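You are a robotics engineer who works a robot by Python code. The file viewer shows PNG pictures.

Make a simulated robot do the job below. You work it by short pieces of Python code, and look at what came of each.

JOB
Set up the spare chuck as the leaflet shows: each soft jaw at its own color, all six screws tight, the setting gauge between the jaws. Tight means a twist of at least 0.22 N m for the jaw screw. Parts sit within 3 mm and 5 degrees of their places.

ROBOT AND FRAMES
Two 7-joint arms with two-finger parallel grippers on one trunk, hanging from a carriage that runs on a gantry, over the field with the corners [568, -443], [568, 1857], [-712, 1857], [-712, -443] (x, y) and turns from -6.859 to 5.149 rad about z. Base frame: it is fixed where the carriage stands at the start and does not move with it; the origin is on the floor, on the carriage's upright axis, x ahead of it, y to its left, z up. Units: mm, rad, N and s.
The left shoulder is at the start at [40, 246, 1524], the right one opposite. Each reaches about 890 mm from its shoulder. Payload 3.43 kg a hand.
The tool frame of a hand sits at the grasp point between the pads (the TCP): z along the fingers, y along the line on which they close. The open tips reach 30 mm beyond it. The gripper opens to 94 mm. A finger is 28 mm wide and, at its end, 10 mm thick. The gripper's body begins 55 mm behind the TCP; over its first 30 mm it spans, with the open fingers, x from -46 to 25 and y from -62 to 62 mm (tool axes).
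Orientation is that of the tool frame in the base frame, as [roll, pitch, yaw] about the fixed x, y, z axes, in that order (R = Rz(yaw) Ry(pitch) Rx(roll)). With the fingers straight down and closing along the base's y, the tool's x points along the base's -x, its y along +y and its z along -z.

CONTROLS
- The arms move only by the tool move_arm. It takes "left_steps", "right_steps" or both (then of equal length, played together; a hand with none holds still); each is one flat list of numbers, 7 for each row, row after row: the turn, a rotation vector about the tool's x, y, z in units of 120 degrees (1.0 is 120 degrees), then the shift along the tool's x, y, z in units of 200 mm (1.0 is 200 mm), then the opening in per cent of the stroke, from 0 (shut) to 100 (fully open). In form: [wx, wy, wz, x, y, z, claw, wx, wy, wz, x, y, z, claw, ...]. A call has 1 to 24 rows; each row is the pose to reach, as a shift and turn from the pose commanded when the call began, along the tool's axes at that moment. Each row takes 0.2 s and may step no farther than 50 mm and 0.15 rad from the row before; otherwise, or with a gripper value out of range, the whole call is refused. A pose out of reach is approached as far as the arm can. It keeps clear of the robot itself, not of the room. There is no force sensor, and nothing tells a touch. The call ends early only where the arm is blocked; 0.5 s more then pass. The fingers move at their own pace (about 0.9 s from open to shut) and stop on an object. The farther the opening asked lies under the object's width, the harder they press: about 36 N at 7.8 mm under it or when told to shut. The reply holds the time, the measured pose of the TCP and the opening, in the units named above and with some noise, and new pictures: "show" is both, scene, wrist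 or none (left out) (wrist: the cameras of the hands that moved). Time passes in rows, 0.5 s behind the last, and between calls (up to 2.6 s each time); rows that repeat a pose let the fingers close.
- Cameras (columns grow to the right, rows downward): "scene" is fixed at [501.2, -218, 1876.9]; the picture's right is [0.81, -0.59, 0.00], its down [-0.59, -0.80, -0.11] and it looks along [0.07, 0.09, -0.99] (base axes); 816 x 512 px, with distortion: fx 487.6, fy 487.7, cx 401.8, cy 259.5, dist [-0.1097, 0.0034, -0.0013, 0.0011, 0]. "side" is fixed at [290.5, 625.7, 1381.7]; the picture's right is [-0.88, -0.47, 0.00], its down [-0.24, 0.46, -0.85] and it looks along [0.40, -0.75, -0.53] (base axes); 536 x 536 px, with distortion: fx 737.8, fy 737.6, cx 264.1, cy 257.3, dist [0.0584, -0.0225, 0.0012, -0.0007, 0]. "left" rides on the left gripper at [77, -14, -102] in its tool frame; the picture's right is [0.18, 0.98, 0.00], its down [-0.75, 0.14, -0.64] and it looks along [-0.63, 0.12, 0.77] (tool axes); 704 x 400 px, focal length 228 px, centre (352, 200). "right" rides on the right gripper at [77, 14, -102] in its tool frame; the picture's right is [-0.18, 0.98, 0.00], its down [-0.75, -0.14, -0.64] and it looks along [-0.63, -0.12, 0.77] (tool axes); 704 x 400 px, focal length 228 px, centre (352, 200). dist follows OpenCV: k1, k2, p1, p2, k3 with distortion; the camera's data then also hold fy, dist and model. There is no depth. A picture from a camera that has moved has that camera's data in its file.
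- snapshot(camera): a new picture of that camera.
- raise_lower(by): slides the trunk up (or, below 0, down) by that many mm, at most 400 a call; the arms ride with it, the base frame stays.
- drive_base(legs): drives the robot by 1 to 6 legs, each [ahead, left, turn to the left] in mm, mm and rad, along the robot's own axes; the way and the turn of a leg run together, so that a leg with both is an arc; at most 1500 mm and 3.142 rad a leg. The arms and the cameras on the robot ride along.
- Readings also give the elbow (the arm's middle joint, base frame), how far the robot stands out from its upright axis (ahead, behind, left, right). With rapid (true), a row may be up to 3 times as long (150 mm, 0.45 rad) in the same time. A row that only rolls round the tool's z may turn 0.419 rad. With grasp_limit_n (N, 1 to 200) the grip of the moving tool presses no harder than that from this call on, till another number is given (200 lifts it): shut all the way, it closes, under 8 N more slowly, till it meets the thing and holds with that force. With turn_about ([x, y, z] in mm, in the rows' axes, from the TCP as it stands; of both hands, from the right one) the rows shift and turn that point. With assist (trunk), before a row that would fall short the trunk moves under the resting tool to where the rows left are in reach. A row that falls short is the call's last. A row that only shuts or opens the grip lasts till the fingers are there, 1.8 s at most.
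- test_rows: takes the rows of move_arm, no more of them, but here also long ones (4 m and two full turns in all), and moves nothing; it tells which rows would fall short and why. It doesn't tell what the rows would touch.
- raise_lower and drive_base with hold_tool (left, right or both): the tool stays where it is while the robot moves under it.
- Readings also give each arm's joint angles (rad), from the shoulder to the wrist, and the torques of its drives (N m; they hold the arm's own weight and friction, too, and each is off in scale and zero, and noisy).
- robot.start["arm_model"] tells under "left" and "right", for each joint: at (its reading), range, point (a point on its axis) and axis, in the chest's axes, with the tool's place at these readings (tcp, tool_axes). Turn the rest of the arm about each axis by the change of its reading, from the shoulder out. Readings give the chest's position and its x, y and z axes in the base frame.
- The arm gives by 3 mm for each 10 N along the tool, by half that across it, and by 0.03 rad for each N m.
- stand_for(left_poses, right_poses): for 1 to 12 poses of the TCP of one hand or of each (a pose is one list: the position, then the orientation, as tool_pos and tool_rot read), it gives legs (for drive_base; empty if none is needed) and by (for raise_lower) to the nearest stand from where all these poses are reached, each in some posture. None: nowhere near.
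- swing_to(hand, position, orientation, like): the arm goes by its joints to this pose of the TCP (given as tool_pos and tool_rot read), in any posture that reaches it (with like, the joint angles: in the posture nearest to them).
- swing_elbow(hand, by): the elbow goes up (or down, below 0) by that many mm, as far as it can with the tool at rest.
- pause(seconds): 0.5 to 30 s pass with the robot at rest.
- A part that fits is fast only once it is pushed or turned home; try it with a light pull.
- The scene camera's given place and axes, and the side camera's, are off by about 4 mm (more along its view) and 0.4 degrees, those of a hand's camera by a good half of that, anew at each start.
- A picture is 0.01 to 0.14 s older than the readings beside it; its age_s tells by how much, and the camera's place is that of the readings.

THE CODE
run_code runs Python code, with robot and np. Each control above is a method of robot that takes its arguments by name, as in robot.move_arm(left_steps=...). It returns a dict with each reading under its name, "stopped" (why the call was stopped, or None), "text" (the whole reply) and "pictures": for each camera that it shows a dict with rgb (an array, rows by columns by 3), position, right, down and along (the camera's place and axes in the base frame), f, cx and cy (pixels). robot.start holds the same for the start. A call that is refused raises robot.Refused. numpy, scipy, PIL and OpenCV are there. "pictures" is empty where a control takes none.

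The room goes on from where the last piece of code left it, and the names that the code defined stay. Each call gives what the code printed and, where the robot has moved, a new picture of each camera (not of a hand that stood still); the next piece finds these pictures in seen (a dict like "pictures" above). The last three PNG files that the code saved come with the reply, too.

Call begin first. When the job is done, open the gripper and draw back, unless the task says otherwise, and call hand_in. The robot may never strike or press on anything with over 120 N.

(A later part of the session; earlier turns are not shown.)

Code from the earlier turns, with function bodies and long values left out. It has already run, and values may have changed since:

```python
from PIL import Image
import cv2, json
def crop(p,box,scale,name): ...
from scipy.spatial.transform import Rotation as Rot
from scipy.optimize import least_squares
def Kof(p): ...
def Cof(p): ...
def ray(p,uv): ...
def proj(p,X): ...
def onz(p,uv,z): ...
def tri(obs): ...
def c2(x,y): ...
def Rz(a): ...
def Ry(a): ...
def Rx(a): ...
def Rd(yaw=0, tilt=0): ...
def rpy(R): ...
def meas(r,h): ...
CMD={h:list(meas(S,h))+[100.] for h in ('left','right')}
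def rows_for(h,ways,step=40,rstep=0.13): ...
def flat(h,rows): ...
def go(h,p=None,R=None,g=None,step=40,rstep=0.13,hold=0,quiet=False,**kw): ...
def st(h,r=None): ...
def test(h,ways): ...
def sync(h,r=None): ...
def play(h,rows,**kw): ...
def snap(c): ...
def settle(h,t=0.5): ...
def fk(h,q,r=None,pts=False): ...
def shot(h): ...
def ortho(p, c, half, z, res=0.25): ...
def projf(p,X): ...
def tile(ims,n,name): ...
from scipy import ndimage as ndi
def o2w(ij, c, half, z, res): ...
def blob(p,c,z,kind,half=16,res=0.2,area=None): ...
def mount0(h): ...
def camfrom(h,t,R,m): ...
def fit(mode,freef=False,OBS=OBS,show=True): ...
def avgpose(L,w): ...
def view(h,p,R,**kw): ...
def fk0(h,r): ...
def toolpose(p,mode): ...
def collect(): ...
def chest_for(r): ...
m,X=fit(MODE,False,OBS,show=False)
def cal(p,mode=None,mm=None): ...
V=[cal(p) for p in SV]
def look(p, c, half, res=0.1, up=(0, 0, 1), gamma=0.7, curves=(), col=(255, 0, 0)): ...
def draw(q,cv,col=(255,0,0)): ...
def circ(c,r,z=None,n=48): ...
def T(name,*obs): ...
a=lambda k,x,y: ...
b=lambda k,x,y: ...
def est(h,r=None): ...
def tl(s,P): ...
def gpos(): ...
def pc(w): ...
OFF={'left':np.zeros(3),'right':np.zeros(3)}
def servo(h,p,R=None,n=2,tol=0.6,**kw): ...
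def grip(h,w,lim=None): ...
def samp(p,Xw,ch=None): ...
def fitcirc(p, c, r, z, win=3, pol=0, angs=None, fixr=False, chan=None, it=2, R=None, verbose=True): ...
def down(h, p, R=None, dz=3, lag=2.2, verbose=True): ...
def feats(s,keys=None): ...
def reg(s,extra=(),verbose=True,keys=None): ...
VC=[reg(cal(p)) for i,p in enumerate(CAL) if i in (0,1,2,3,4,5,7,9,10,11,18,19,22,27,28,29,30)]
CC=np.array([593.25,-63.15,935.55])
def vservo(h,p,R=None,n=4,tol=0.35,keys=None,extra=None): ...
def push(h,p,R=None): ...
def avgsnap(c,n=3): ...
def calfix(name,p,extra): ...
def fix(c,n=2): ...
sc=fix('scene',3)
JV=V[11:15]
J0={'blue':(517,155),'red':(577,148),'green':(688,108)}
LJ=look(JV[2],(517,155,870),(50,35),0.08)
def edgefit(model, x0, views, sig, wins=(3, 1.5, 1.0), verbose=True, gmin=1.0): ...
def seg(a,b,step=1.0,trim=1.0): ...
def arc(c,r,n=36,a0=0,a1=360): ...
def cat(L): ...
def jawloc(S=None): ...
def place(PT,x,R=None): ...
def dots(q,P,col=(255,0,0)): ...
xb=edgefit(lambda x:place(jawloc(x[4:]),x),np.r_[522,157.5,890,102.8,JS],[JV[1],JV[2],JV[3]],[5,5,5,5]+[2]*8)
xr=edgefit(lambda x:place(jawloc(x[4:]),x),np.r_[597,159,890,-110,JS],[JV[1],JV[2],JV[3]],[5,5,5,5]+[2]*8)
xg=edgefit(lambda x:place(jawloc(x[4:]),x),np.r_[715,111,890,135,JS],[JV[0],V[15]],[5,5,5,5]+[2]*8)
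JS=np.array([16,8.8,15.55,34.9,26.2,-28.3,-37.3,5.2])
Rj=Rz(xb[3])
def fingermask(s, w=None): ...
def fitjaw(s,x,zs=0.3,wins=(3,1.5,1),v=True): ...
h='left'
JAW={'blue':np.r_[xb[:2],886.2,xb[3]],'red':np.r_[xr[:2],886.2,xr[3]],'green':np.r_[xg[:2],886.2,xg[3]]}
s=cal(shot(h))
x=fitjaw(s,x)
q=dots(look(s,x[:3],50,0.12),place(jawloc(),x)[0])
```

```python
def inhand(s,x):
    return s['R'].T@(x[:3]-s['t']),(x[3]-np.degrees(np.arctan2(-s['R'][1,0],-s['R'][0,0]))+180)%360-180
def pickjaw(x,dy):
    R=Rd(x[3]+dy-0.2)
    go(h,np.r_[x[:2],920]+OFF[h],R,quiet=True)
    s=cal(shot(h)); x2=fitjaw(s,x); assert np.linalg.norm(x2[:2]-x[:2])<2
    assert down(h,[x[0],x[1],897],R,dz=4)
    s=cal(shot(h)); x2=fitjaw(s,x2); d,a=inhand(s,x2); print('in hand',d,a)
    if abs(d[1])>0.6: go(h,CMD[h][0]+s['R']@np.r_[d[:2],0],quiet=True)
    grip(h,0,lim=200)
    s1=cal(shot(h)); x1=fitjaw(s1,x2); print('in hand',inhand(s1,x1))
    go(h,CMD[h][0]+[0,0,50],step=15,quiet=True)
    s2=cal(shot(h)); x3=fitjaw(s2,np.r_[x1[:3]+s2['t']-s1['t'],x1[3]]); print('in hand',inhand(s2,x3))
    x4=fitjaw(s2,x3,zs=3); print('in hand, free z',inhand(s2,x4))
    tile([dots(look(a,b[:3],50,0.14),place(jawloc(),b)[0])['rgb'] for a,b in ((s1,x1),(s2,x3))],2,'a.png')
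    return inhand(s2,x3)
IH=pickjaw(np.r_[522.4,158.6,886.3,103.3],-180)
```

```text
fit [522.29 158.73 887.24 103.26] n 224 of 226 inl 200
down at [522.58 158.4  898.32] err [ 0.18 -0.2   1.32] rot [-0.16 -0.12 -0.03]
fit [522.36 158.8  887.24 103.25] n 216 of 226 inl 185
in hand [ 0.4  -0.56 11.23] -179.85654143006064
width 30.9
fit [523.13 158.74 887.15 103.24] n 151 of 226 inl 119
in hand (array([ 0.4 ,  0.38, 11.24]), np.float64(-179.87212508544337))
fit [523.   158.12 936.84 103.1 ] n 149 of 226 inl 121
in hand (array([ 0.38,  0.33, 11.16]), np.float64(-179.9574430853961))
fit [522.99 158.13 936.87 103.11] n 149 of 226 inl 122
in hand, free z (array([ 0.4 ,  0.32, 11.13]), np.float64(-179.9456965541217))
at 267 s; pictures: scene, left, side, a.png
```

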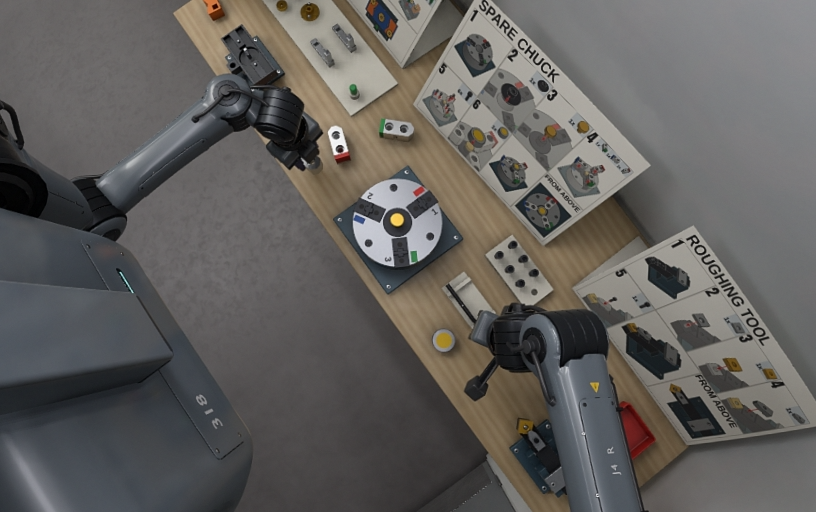

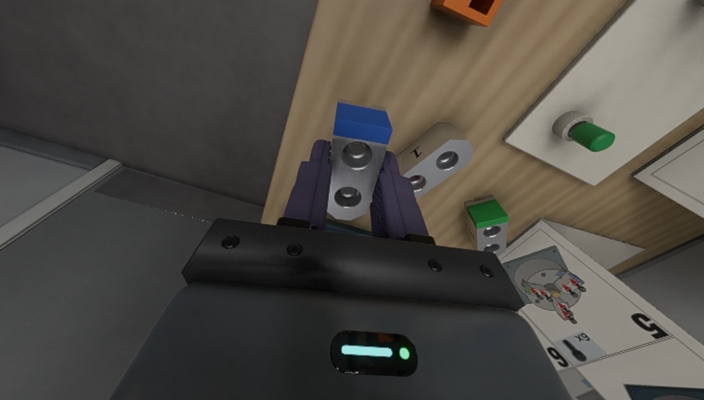

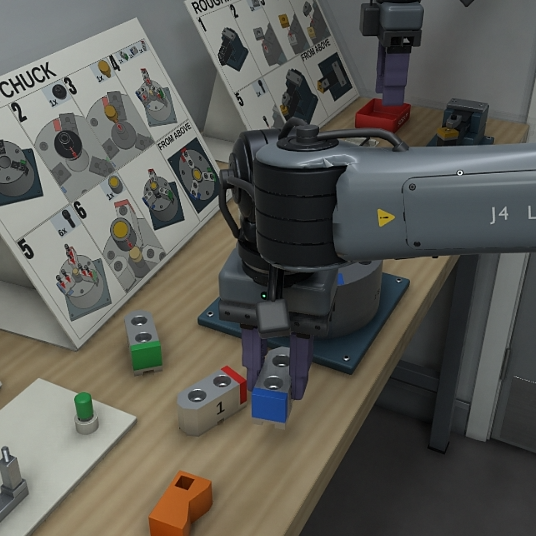

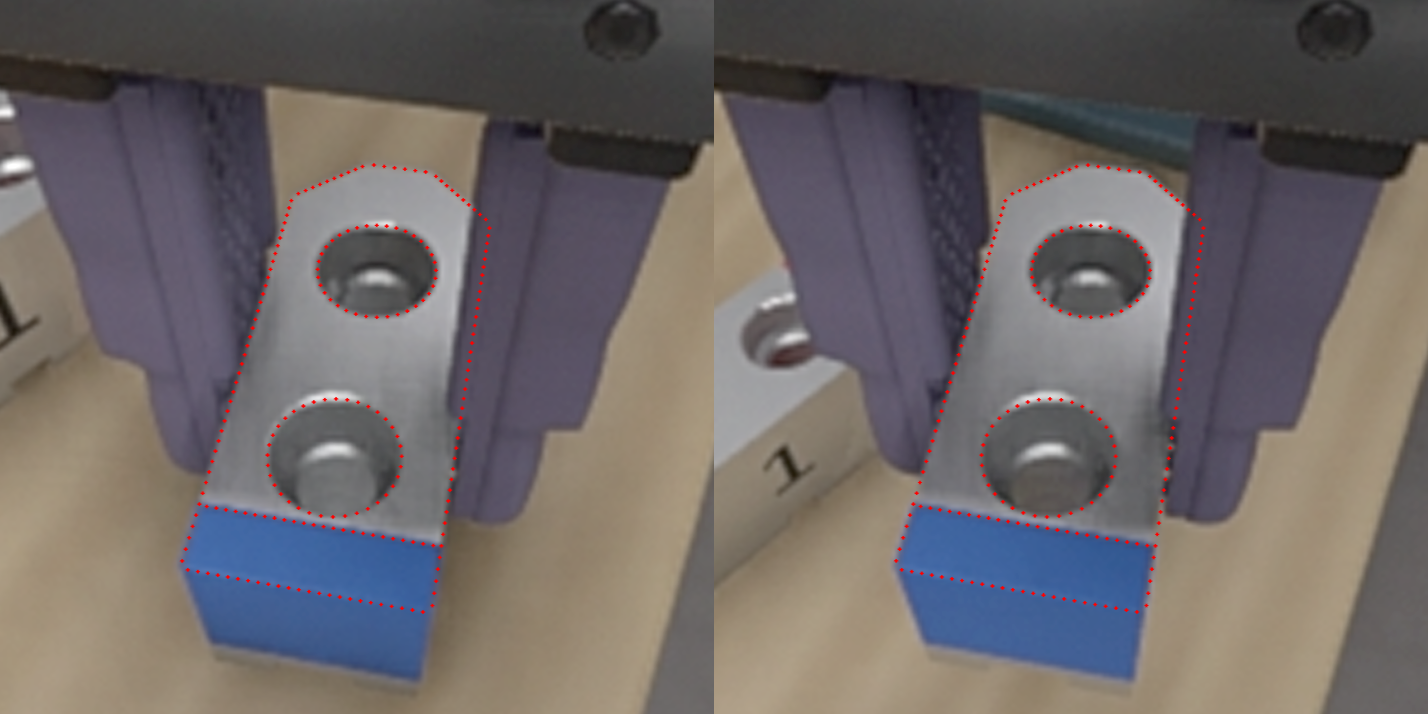

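```python
def masterloc(S=(14.6,27.3,-29,4.9)):
    w,e,n,r=S
    return cat([arc((16,0,0),r,24),arc((-16,0,0),r,24),seg((n,w,0),(-6,w,0),12),seg((6,w,0),(e,w,0),12),seg((n,-w,0),(-6,-w,0),12),seg((6,-w,0),(e,-w,0),12)])
MJ={}
for k,a in (('red',-0.07),('blue',119.93),('green',-120.07)):
    x0=np.r_[CC[:2]+61*np.array([np.cos(np.radians(a)),np.sin(np.radians(a))]),939,a]
    x=edgefit(lambda x:place(masterloc(),x),x0,[fingermask(v) for v in VC],[2,2,2,2],wins=(1.2,0.8),gmin=0.4)
    d=x[:2]-CC[:2]; print(k,np.linalg.norm(d),np.degrees(np.arctan2(d[1],d[0]))); MJ[k]=x0
def jawtarget(k,IH,zb):
    # tool pose that puts the held jaw's bottom at height zb over master k
    x=MJ[k]; R=Rd(x[3]-IH[1]); return np.r_[x[:2],zb+35.2]-R@IH[0],R
p,R=jawtarget('blue',IH,975)
go(h,[CMD[h][0][0],CMD[h][0][1],p[2]],quiet=True)
go(h,p+OFF[h],R,quiet=True)
p,R=jawtarget('blue',IH,947)
s=vservo(h,p,R)
```

```text
fit [654.32 -63.15 937.94  -0.04] n 1395 of 1632 inl 1152
red 61.070870832652 0.0016889981518118532
fit [562.73 -10.25 938.13 119.91] n 1414 of 1632 inl 1153
blue 61.07152881731438 119.98271797781919
fit [ 562.74 -115.83  937.92 -120.01] n 1364 of 1632 inl 1092
green 60.87772378216141 -120.07898228874092
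 vis 1 err [ 1.23 -1.32  0.5 ] rot [ 0.09 -0.16 -0.01]
 vis 1 err [0.39 0.1  0.07] rot [ 0.06 -0.19 -0.06]
 vis 1 err [ 0.19  0.16 -0.02] rot [ 0.06 -0.19 -0.06]
at 273 s; pictures: scene, left, side
```

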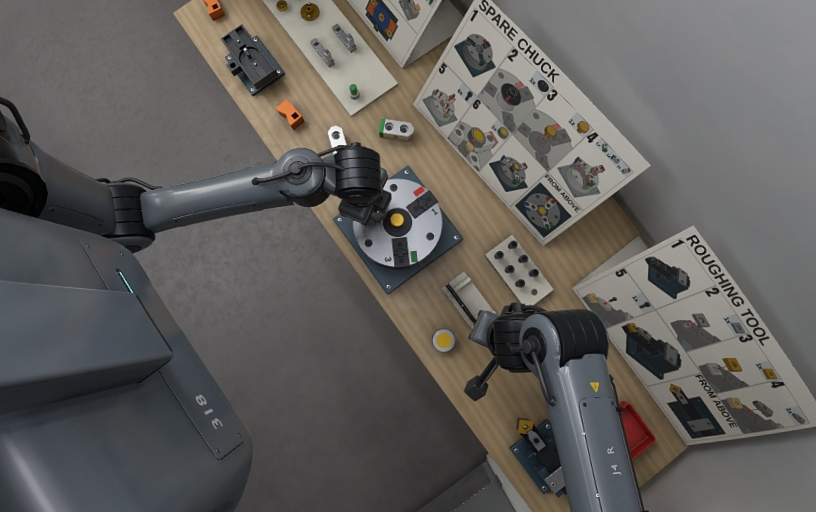

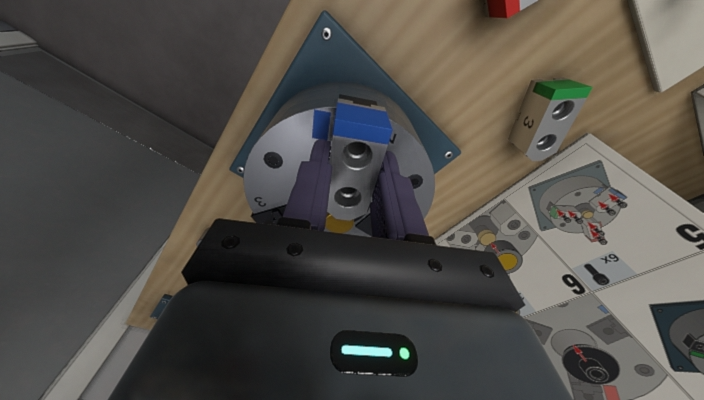

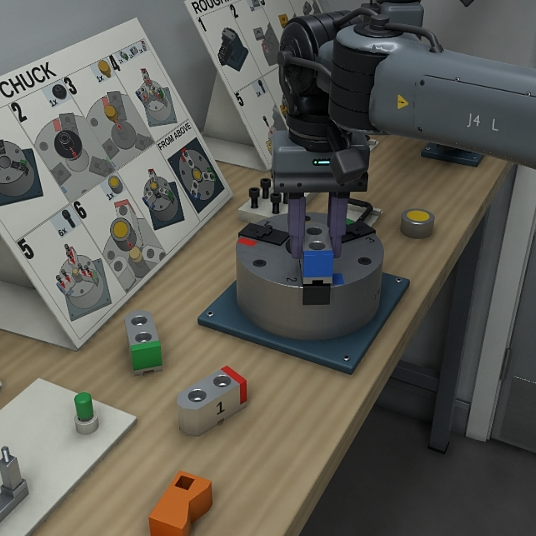

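```python
def markloc(S):
    u0,u1,v0,v1=S; return cat([seg((u0,v0,0),(u1,v0,0),12,2),seg((u0,v1,0),(u1,v1,0),12,2),seg((u0,v0,0),(u0,v1,0),6,2),seg((u1,v0,0),(u1,v1,0),6,2)])
ANG={'red':-0.04,'blue':119.96,'green':-120.04}
def chuckloc(S):
    L=[]
    for a in ANG.values():
        R=Rz(a)
        for PT in (markloc(S[:4]),arc((70*.5,70*.866025,0),S[4],24),arc((0,0,0),S[5],60,16,104)):
            L.append((PT[0]@R.T,PT[1]@R.T))
    return cat(L)
xs=edgefit(lambda x:place(chuckloc(x[4:]),x),np.r_[CC,0,60.5,81.5,19.2,30.8,7.6,88],VC,[1]*10,wins=(2,1,0.8)); CS=xs[4:]; CC2=xs[:3].copy()
CHP=place(chuckloc(CS),xs)
def boxmask(s,Pw):
    M=np.zeros(s['rgb'].shape[:2],np.uint8); cv2.fillConvexPoly(M,cv2.convexHull(projf(s,Pw).round().astype(np.int32)),1); return ndi.binary_dilation(M>0,iterations=2)
def jawbox(c,a): return np.array([[u,v,w] for u in (-37.5,35) for v in (-15.7,15.7) for w in (0,-35.3)])@Rz(a).T+c
PLACED={}
HELD=[None]
def reg2(s,verbose=True,wins=(2.5,1.2,0.8)):
    s=fingermask(dict(s)); h=s['cam']
    for k,x in PLACED.items(): s['mask']|=boxmask(s,jawbox(x[:3],x[3]))
    if HELD[0] is not None: s['mask']|=boxmask(s,tl(s,HELD[0]))
    t0=s['t']; PT=cat([CHP]+[place(jawloc(),x) for x in PLACED.values() if False])
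    def model(x):
        R=Rot.from_rotvec(np.radians(x[3:])).as_matrix(); return (PT[0]-t0-x[:3])@R+t0,PT[1]@R
    x=edgefit(model,np.zeros(6),[s],[.25,.25,.25,.03,.03,.03],wins=wins,verbose=verbose)
    R=Rot.from_rotvec(np.radians(x[3:])).as_matrix()@s['R']; t=t0+x[:3]
    q=camfrom(h,t,R,m[h]); q.update(rgb=s['rgb'],cam=h,r=s['r'],t=t,R=R,mask=s['mask'],n=0); return q
for v in VC[:6]: reg2(v)
def heldjaw(IH): HELD[0]=np.array([[u,v,w] for u in (-37.5,37.5) for v in (-15.7,15.7) for w in (0,35.3)])+IH[0]
heldjaw(IH)
s=reg2(cal(shot(h))); print(s['t']-p)
Image.fromarray(dots(look(s,MJ['blue'][:3],90,0.18),CHP[0])['rgb']).save('a.png')
```

```text
fit [593.27 -63.06 935.25  -0.03  60.15  81.77  19.2   30.83   7.61  87.55] n 4580 of 6120 inl 4276
fit [-0.2  -0.27 -0.03  0.17 -0.16  0.  ] n 271 of 360 inl 266
fit [ 0.02 -0.43 -0.11  0.28  0.01  0.03] n 337 of 360 inl 332
fit [ 0.41 -0.06  0.07 -0.    0.24 -0.02] n 265 of 360 inl 255
fit [-0.54  0.1  -0.08 -0.01 -0.36 -0.02] n 267 of 360 inl 265
fit [ 0.01  0.33 -0.15 -0.22 -0.01 -0.  ] n 275 of 360 inl 264
fit [-0.06  0.01 -0.02 -0.02 -0.    0.01] n 261 of 360 inl 259
fit [-1.03 -0.26 -0.33  0.   -0.24 -0.03] n 162 of 360 inl 151
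[ 0.12 -0.14 -0.27]
at 274 s; pictures: scene, side, a.png
```

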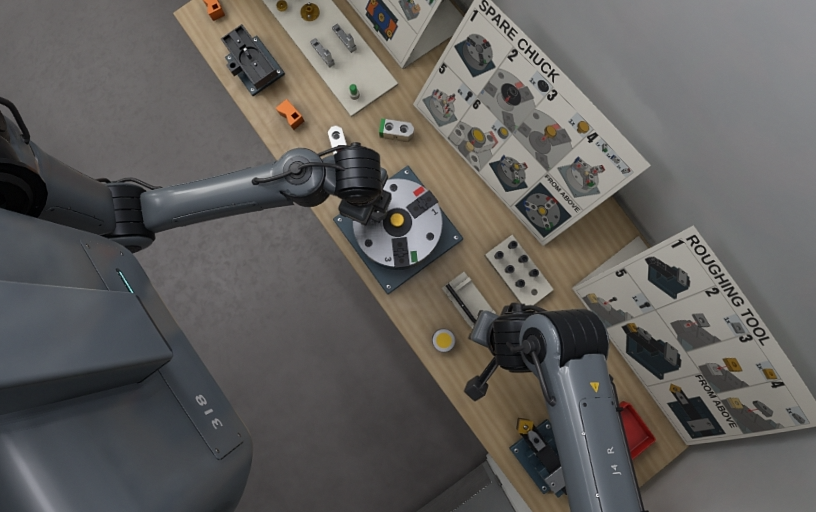

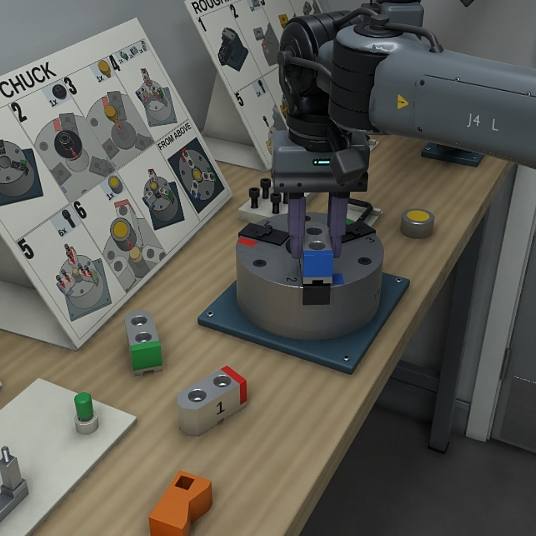

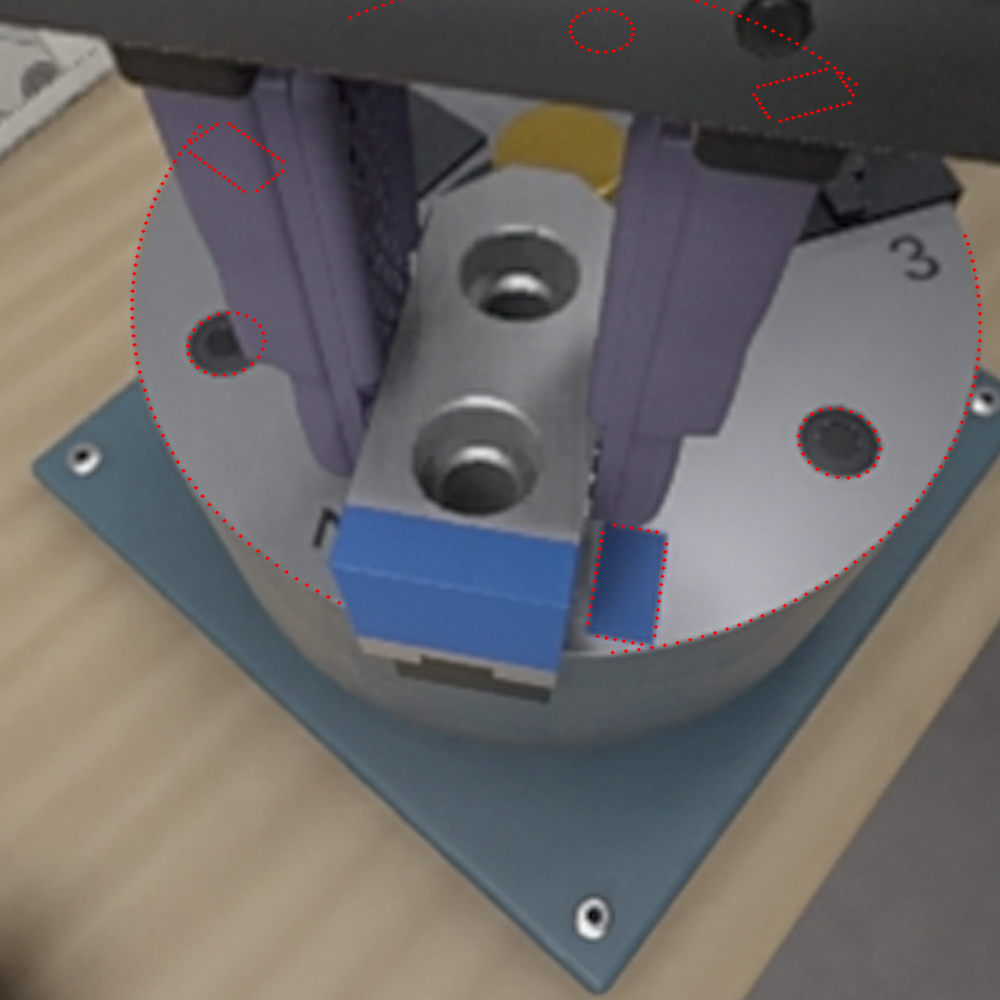

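```python
import inspect
def edgefit(model,x0,views,sig,wins=(3,1.5,1.0),verbose=True,gmin=1.0):
    x=np.array(x0,float); x0=x.copy(); sig=np.array(sig,float)
    for win in wins:
        Pm,Tm=model(x); D=[]
        for p in views:
            uv=projf(p,Pm); tv=projf(p,Pm+0.1*Tm)-uv; tv/=np.linalg.norm(tv,axis=1)[:,None]; nv=np.stack([-tv[:,1],tv[:,0]],-1)
            scale=p['f']/np.mean((Pm-p['position'])@Cof(p)[2]); w=max(win*scale,1.3)
            d=np.arange(-w-1,w+1.001,0.125)
            G=(uv[:,None,:]+nv[:,None,:]*d[None,:,None]).astype(np.float32)
            im=np.sqrt(p['rgb'].astype(np.float32)+4)*16
            I=sum(cv2.remap(im,(G[...,0]+k*tv[:,None,0]).astype(np.float32),(G[...,1]+k*tv[:,None,1]).astype(np.float32),cv2.INTER_CUBIC) for k in (-.7,0,.7))/3
            g=np.linalg.norm(ndi.gaussian_filter1d(I,3,axis=1,order=1,mode='nearest'),axis=-1)[:,8:-8]*8; d=d[8:-8]
            j=g.argmax(1); H,W=im.shape[:2]
            ok=(j>0)&(j<len(d)-1)&(g.max(1)>4*gmin)&(uv[:,0]>3)&(uv[:,0]<W-3)&(uv[:,1]>3)&(uv[:,1]<H-3)
            if 'mask' in p: ok&=~p['mask'][np.clip(uv[:,1].round().astype(int),0,H-1),np.clip(uv[:,0].round().astype(int),0,W-1)]
            D.append((p,ok,uv+nv*d[j][:,None],nv))
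        def raw(x):
            Pm,_=model(x); return np.concatenate([(((projf(p,Pm)-e)*nv).sum(1))[ok] for p,ok,e,nv in D])
        for fs in (1.0,0.4,0.3,0.3):
            wt=1/np.sqrt(1+(raw(x)/(fs*max(1,win/1.5)))**2)
            x=least_squares(lambda x:np.concatenate([raw(x)*wt,(x-x0)/sig*0.3]),x,max_nfev=8).x
    r=raw(x)
    if verbose: print('fit',x,'n',len(r),'of',len(Pm)*len(views),'inl',(np.abs(r)<0.5).sum())
    edgefit.inl=int((np.abs(r)<0.5).sum())
    return x
def vservo(h,p,R=None,n=4,tol=0.35):
    p=np.array(p,float); R=CMD[h][1] if R is None else R
    go(h,p+OFF[h],R,quiet=True)
    for i in range(n+1):
        s=reg2(cal(shot(h)),verbose=False); e=p-s['t']
        er=np.degrees(Rot.from_matrix(s['R']@R.T).as_rotvec())
        print(' vis',edgefit.inl,'err',-e,'rot',er)
        if (np.abs(e[:2]).max()<tol and abs(e[2])<1) or i==n: break
        if np.abs(e).max()>4: print('big'); break
        OFF[h]=OFF[h]+0.7*e; go(h,p+OFF[h],R,quiet=True)
    return s
p,R=jawtarget('blue',IH,944)
s=vservo(h,p,R)
p,R=jawtarget('blue',IH,934)
ok=down(h,p,R,dz=1.25,lag=3,verbose=2)
s=reg2(cal(shot(h))); print('jaw at',tl(s,IH[0]),MJ['blue'],'bottom',tl(s,IH[0])[2]-35.2)
sd=fix('side',3); Image.fromarray(look(sd,MJ['blue'][:3]+[0,0,10],45,0.1,gamma=0.6)['rgb']).save('a.png')
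```

```text
vis 146 err [-0.04 -0.01 -0.14] rot [ 0.12 -0.16 -0.08]
[562.72 -10.78 989.11] [0.27 0.72 0.99] [ 0.12 -0.13 -0.06]
[562.72 -10.78 987.86] [-0.33  0.53  0.56] [ 0.07 -0.14 -0.03]
[562.72 -10.78 986.61] [-0.69  1.    0.6 ] [ 0.15 -0.11 -0.04]
[562.72 -10.78 985.36] [-0.41  0.86  0.45] [ 0.08 -0.15 -0.01]
[562.72 -10.78 984.11] [-0.25  1.22  1.18] [ 0.04 -0.17 -0.04]
[562.72 -10.78 982.86] [-0.1   0.83  2.74] [-0.07 -0.3  -0.13]
[562.72 -10.78 981.61] [-0.1   0.83  3.99] [-0.07 -0.3  -0.13]
contact at [562.62  -9.95 985.6 ] err [-0.1   0.83  3.99] rot [-0.07 -0.3  -0.13]
fit [ 0.   -0.56 -0.33  0.01 -0.02 -0.01] n 156 of 360 inl 142
jaw at [562.71 -10.21 974.17] [562.81 -10.29 939.   119.93] bottom 938.9696066021187
at 279 s; pictures: scene, left, side, a.png
```

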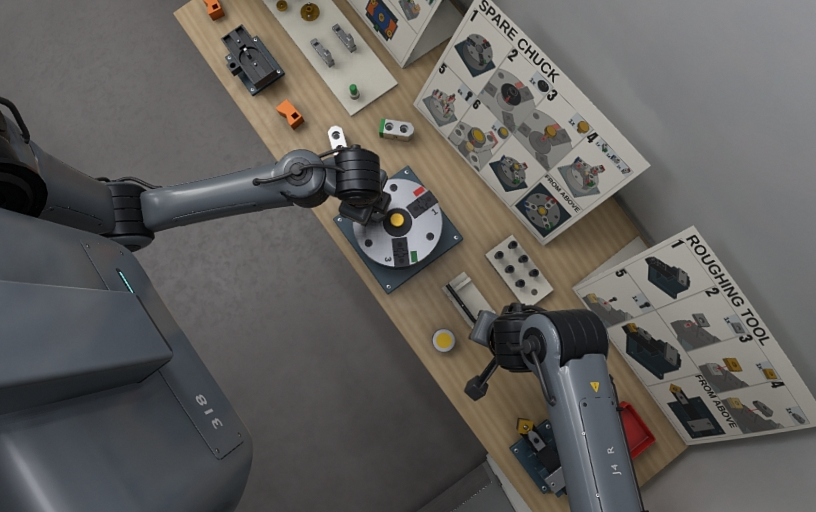

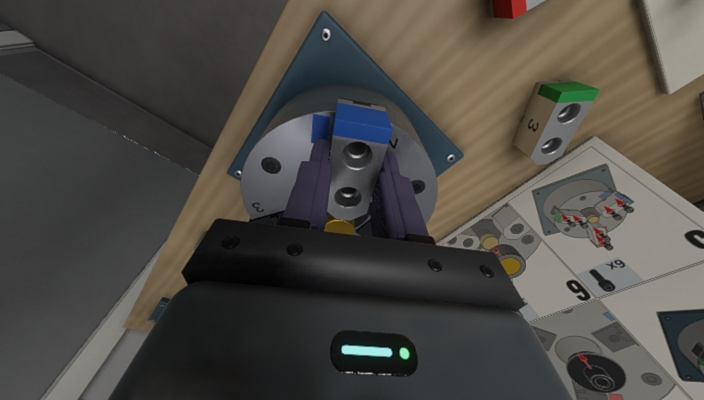

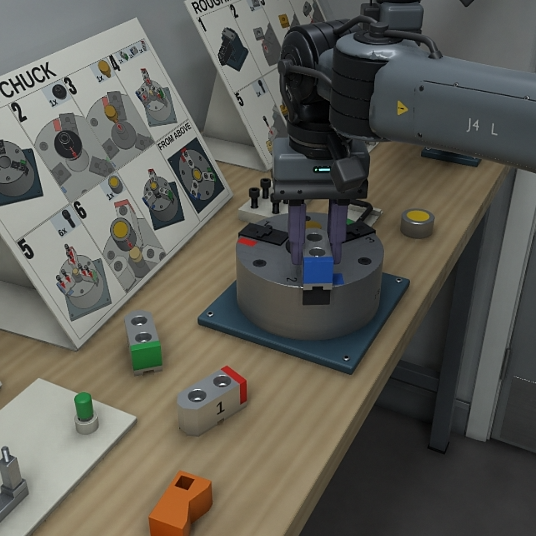

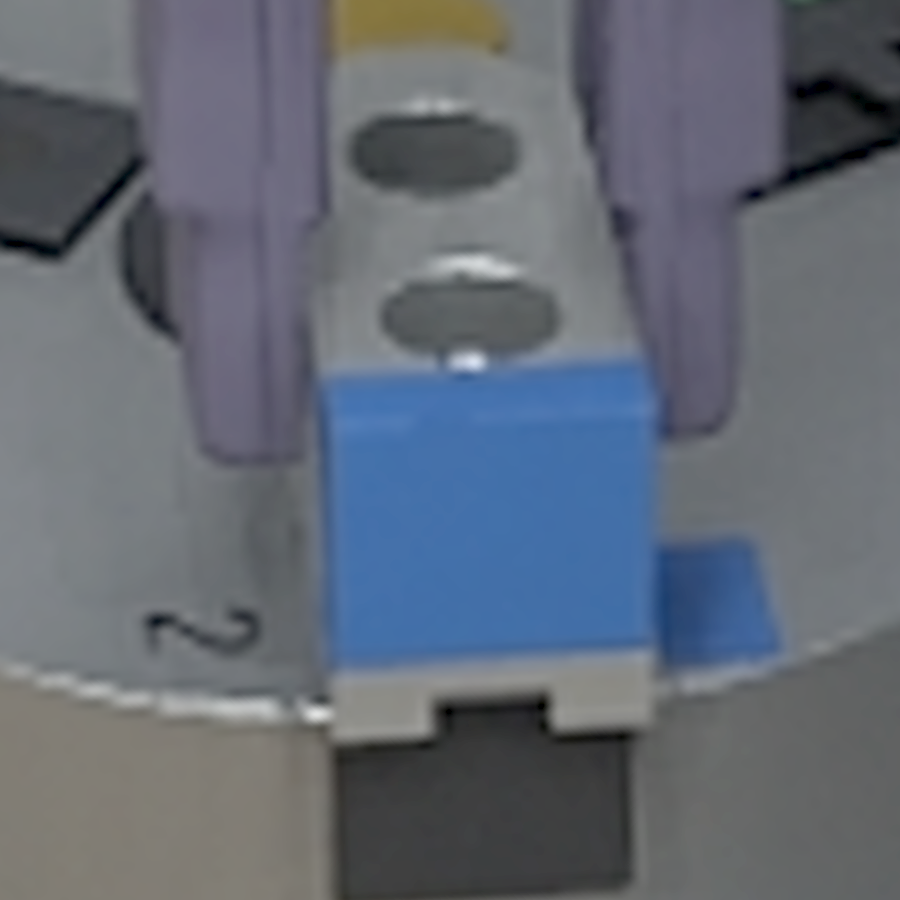

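```python
def seatcheck(k,IH):
    u=Rz(MJ[k][3])[:,0]; v=Rz(MJ[k][3])[:,1]
    for zb,d in ((932.5,0*u),(936.5,2*u),(936.5,-2*u),(936.5,2*v),(936.5,-2*v),(933,0*u),(938,0*u)):
        p,R=jawtarget(k,IH,zb); go(h,p+d+OFF[h],R,quiet=True)
        s=reg2(cal(shot(h)),verbose=False); j=tl(s,IH[0]); print(zb,(d@u).round(1),(d@v).round(1),'-> du %.2f dv %.2f bottom %.2f'%((j-MJ[k][:3])@u,(j-MJ[k][:3])@v,j[2]-35.2))
def letgo(k):
    grip(h,50); HELD[0]=None
    go(h,CMD[h][0]+[0,0,40],step=15,quiet=True)
    PLACED[k]=np.r_[MJ[k][:2],973.8,MJ[k][3]]
    s=reg2(cal(shot(h))); x=fitjaw(s,PLACED[k],zs=2); print('placed',x-PLACED[k])
    Image.fromarray(dots(look(s,x[:3],60,0.14),place(jawloc(),x)[0])['rgb']).save('a.png')
seatcheck('blue',IH); letgo('blue')
```

```text
932.5 0.0 0.0 -> du 0.12 dv 0.02 bottom 938.97
936.5 2.0 0.0 -> du 0.74 dv 0.02 bottom 939.12
936.5 -2.0 -0.0 -> du -0.05 dv -0.09 bottom 939.09
936.5 0.0 2.0 -> du 0.09 dv 0.34 bottom 939.02
936.5 -0.0 -2.0 -> du 0.17 dv -0.43 bottom 939.03
933 0.0 0.0 -> du 0.14 dv -0.36 bottom 939.01
938 0.0 0.0 -> du 0.59 dv -0.04 bottom 939.07
width 49.6
fit [-0.06 -0.64 -0.35 -0.01 -0.   -0.01] n 137 of 360 inl 130
fit [562.62  -9.86 974.68 119.66] n 221 of 226 inl 188
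placed [-0.19  0.42  0.88 -0.27]
at 289 s; pictures: scene, left, side, a.png
```

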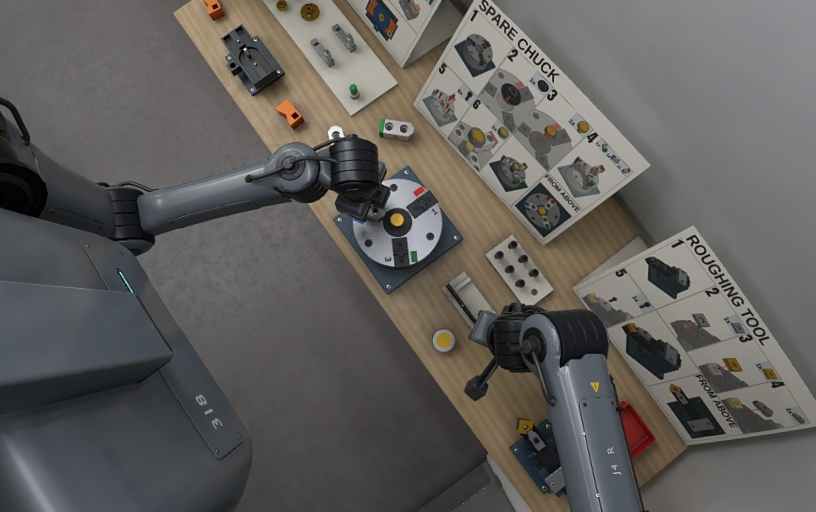

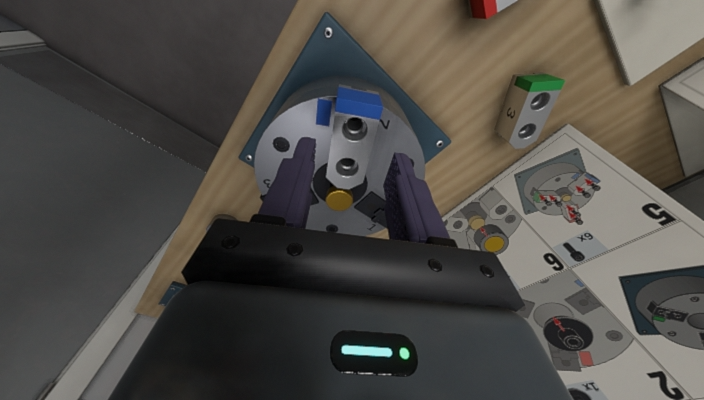

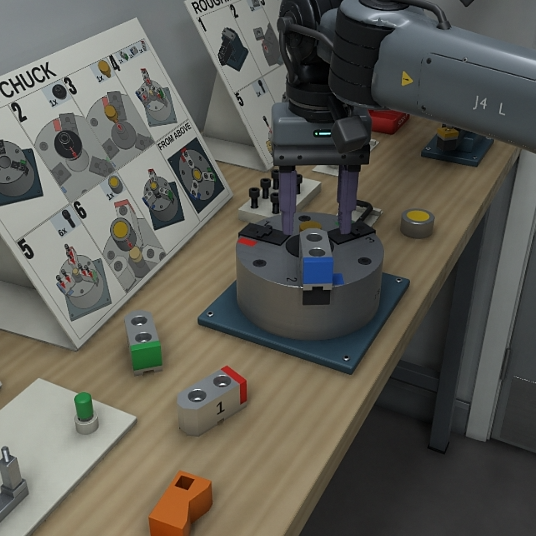

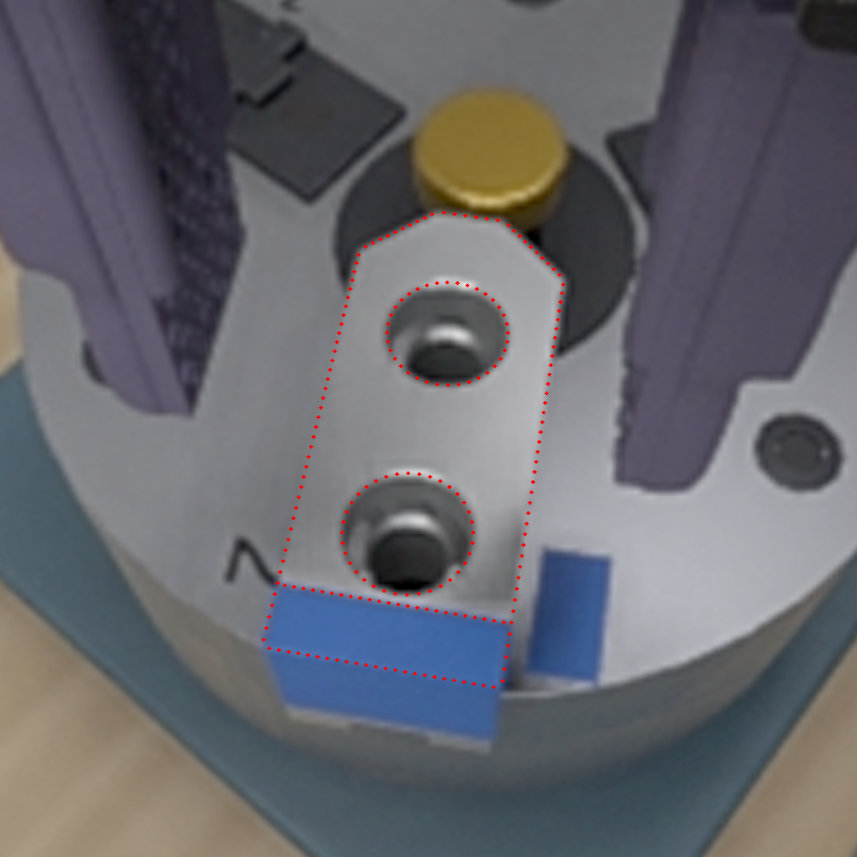

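```python
x=JAW['red']
go(h,[x[0],x[1],1020],Rd(x[3]),g=pc(52),quiet=True)
servo(h,[x[0],x[1],935])
s=cal(shot(h)); x2=fitjaw(s,x); assert np.linalg.norm(x2[:2]-x[:2])<2.5
x=np.r_[(x[:2]+x2[:2])/2,886.5,x2[3]]
IH=pickjaw(x,0); heldjaw(IH)
```

```text
left at [597.66 159.84 933.99] err [-0.66  0.66 -1.01] rot [-0.17 -0.02  0.31] w 51.9
fit [ 598.1   158.67  886.38 -109.88] n 220 of 226 inl 187
fit [ 598.58  159.58  886.63 -109.86] n 218 of 226 inl 186
down at [597.65 159.06 895.35] err [-0.56  0.13 -1.65] rot [-0.17 -0.07  0.23]
fit [ 598.43  158.88  886.71 -109.84] n 196 of 226 inl 140
in hand [0.44 1.26 8.49] 0.00204960615386085
width 30.9
fit [ 597.74  159.13  886.03 -109.73] n 126 of 226 inl 82
in hand (array([-0.24,  0.34,  9.03]), np.float64(0.04569288391041937))
fit [ 599.12  157.76  936.01 -109.79] n 126 of 226 inl 81
in hand (array([-0.47,  0.56,  9.31]), np.float64(-0.005263453842587751))
fit [ 599.1   157.69  935.87 -109.8 ] n 125 of 226 inl 79
in hand, free z (array([-0.54,  0.56,  9.46]), np.float64(-0.020063829995706328))
at 303 s; pictures: scene, left, side, a.png
```

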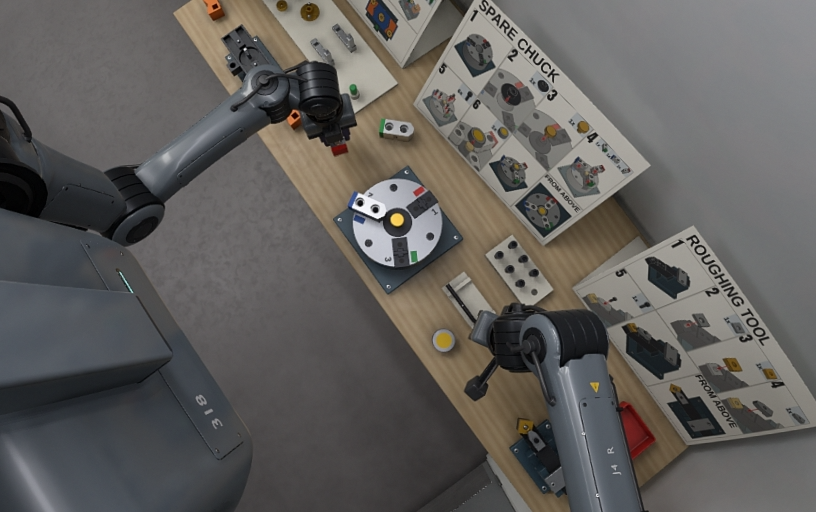

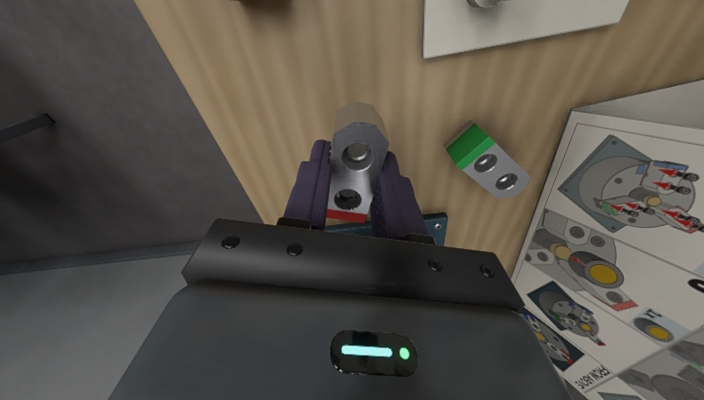

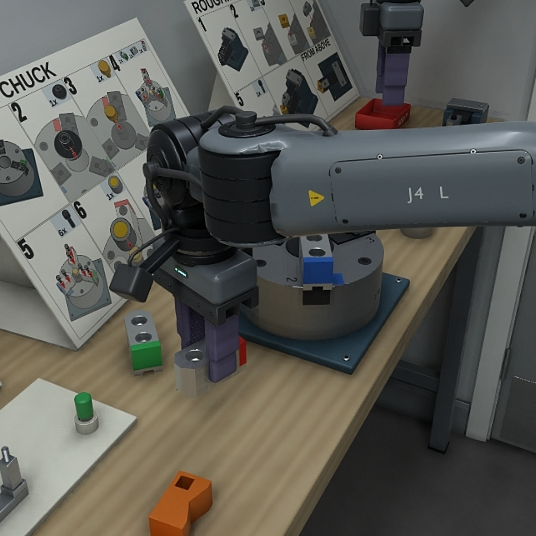

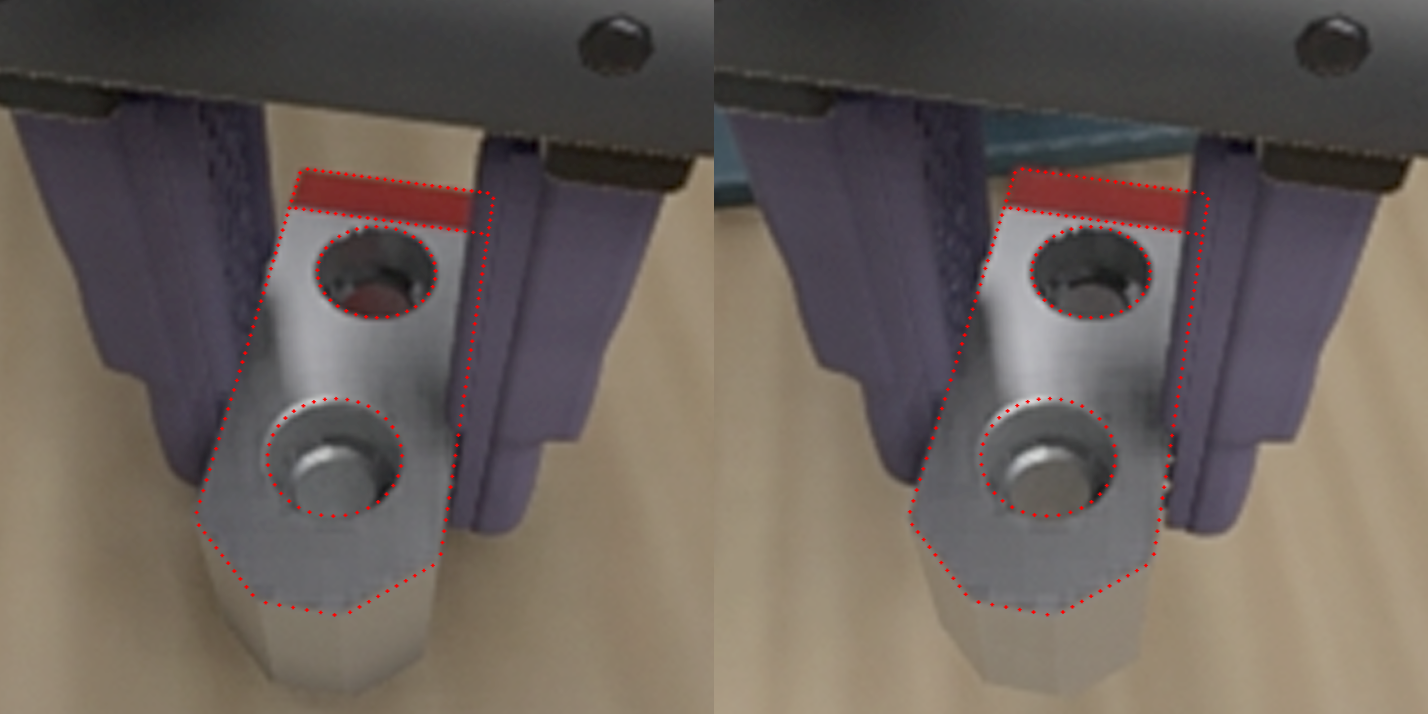

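```python
IH=(np.array([-0.15,0.4,8.9]),0.03)
def lowerjaw(k,IH):
    p,R=jawtarget(k,IH,952); s=vservo(h,p,R,n=1)
    p,R=jawtarget(k,IH,944); s=vservo(h,p,R)
    p,R=jawtarget(k,IH,934)
    ok=down(h,p,R,dz=1.25,lag=3,verbose=2)
    s=reg2(cal(shot(h))); j=tl(s,IH[0]); print('jaw at',j-MJ[k][:3],'bottom',j[2]-35.2)
    sd=fix('side',3); tile([look(sd,MJ[k][:3]+[0,0,10],50,0.13,gamma=0.6)['rgb'],dots(look(s,MJ[k][:3],90,0.234),CHP[0])['rgb']],2,'a.png')
    return j[2]-35.2
go(h,[640,120,1030],Rd(-80),quiet=True)
p,R=jawtarget('red',IH,985)
go(h,[665,20,1030],Rd(-30),quiet=True)
go(h,p+OFF[h],R,quiet=True)
zb=lowerjaw('red',IH)
```

```text
vis 145 err [-2.85 -0.55 -0.66] rot [-0.23 -0.21 -0.04]
 vis 146 err [-0.09 -0.25 -0.11] rot [-0.22 -0.22 -0.04]
 vis 142 err [-0.28 -0.13 -0.14] rot [-0.19 -0.21 -0.04]
[654.1  -63.62 986.85] [ 1.07  0.1  -0.24] [-0.16 -0.19  0.07]
[654.1  -63.62 985.6 ] [1.02 0.41 0.21] [-0.08 -0.22  0.12]
[654.1  -63.62 984.35] [1.02 0.4  1.27] [-0.03 -0.12  0.08]
[654.1  -63.62 983.1 ] [1.02 0.4  2.48] [-0.   -0.07  0.13]
[654.1  -63.62 981.85] [1.39 1.25 1.72] [ 0.01 -0.05  0.08]
[654.1  -63.62 980.6 ] [1.53 0.91 3.19] [-0.07 -0.04  0.1 ]
contact at [655.63 -62.72 983.79] err [1.53 0.91 3.19] rot [-0.07 -0.04  0.1 ]
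fit [-0.85 -0.08 -0.3   0.03  0.01 -0.06] n 145 of 360 inl 140
jaw at [ 0.49  0.63 35.26] bottom 939.0621598436825
at 314 s; pictures: scene, left, side, a.png
```

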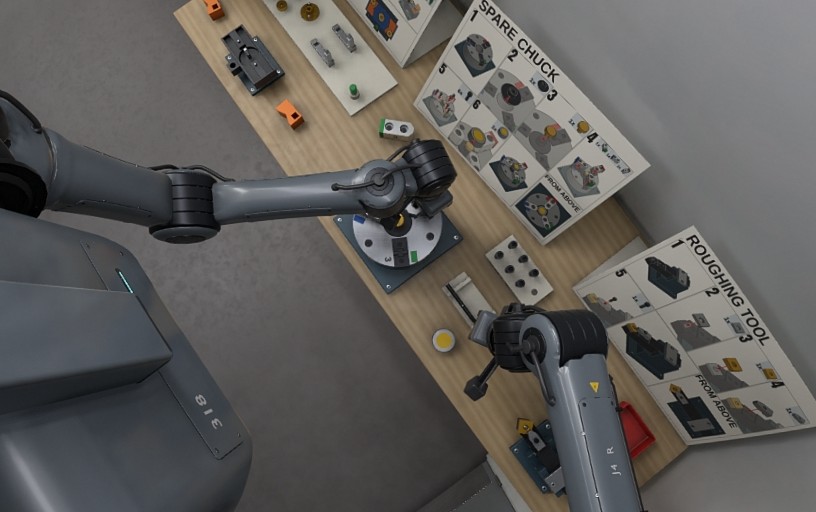

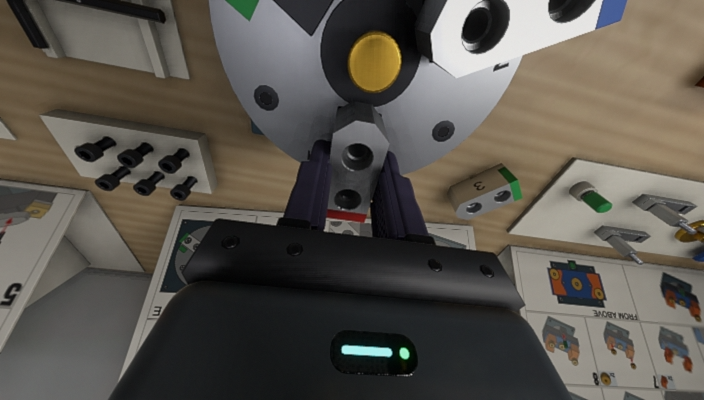

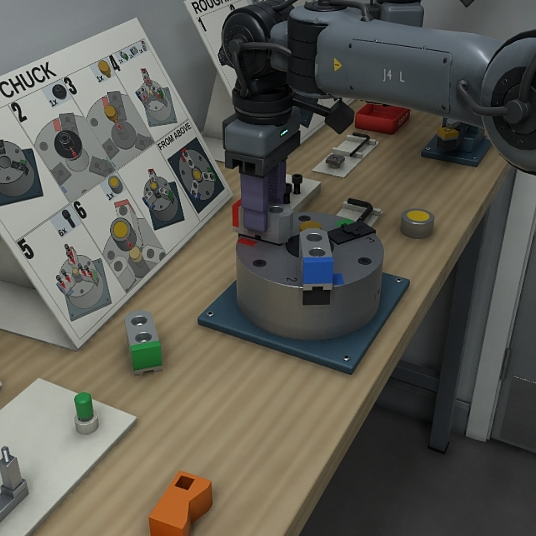

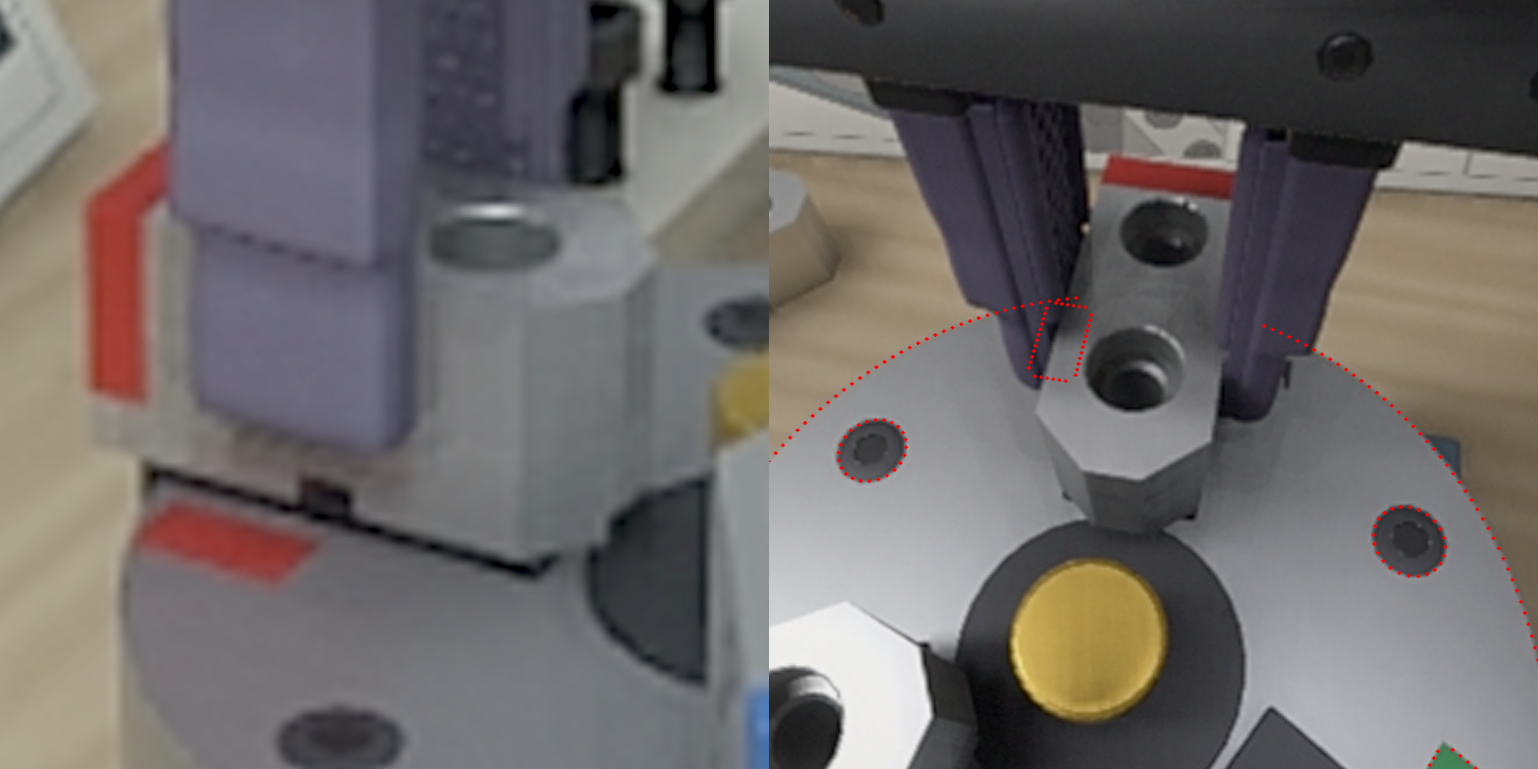

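```python
seatcheck('red',IH); letgo('red')
x=JAW['green']
go(h,[690,60,1030],Rd(-25),g=pc(52),quiet=True)
go(h,[x[0],x[1],1000],Rd(x[3]-180),quiet=True)
servo(h,[x[0],x[1],935])
s=cal(shot(h)); x2=fitjaw(s,x); assert np.linalg.norm(x2[:2]-x[:2])<2.5
x=np.r_[(x[:2]+x2[:2])/2,886.5,x2[3]]
import shutil; shutil.copy('a.png','b.png')
IH=pickjaw(x,-180); heldjaw(IH)
```

```text
932.5 0.0 0.0 -> du 0.55 dv 0.55 bottom 939.00
936.5 2.0 0.0 -> du 0.55 dv 0.58 bottom 939.01
936.5 -2.0 -0.0 -> du 0.43 dv 0.69 bottom 939.06
936.5 0.0 2.0 -> du 0.48 dv 0.72 bottom 939.04
936.5 -0.0 -2.0 -> du 0.51 dv 0.49 bottom 939.01
933 0.0 0.0 -> du 0.53 dv 0.50 bottom 938.98
938 0.0 0.0 -> du 0.49 dv 0.62 bottom 939.05
width 50.1
fit [-0.39  0.1   0.23  0.02  0.01 -0.05] n 172 of 360 inl 168
fit [654.73 -62.74 973.89  -0.17] n 223 of 226 inl 207
placed [ 0.48  0.49  0.09 -0.1 ]
left at [716.   111.97 936.36] err [-0.42  0.62  1.36] rot [ 0.08 -0.2   0.29] w 52.1
fit [716.44 112.22 886.21 134.44] n 225 of 226 inl 215
fit [716.88 111.97 886.33 134.48] n 226 of 226 inl 201
down at [715.9  110.34 898.92] err [-0.52 -1.45  1.92] rot [ 0.05 -0.19  0.07]
fit [716.94 111.37 886.65 134.53] n 223 of 226 inl 195
in hand [ 0.2   1.76 12.08] -179.7634988971879
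width 31.0
fit [717.42 112.29 886.31 134.43] n 151 of 226 inl 124
in hand (array([-0.29,  0.37, 12.01]), np.float64(-179.86120957880428))
fit [715.98 113.85 936.21 134.4 ] n 148 of 226 inl 104
in hand (array([-0.28,  0.38, 11.86]), np.float64(-179.90252866877324))
fit [715.98 113.84 936.24 134.4 ] n 148 of 226 inl 102
in hand, free z (array([-0.28,  0.38, 11.83]), np.float64(-179.9047923983215))
at 337 s; pictures: scene, left, side, b.png, a.png
```

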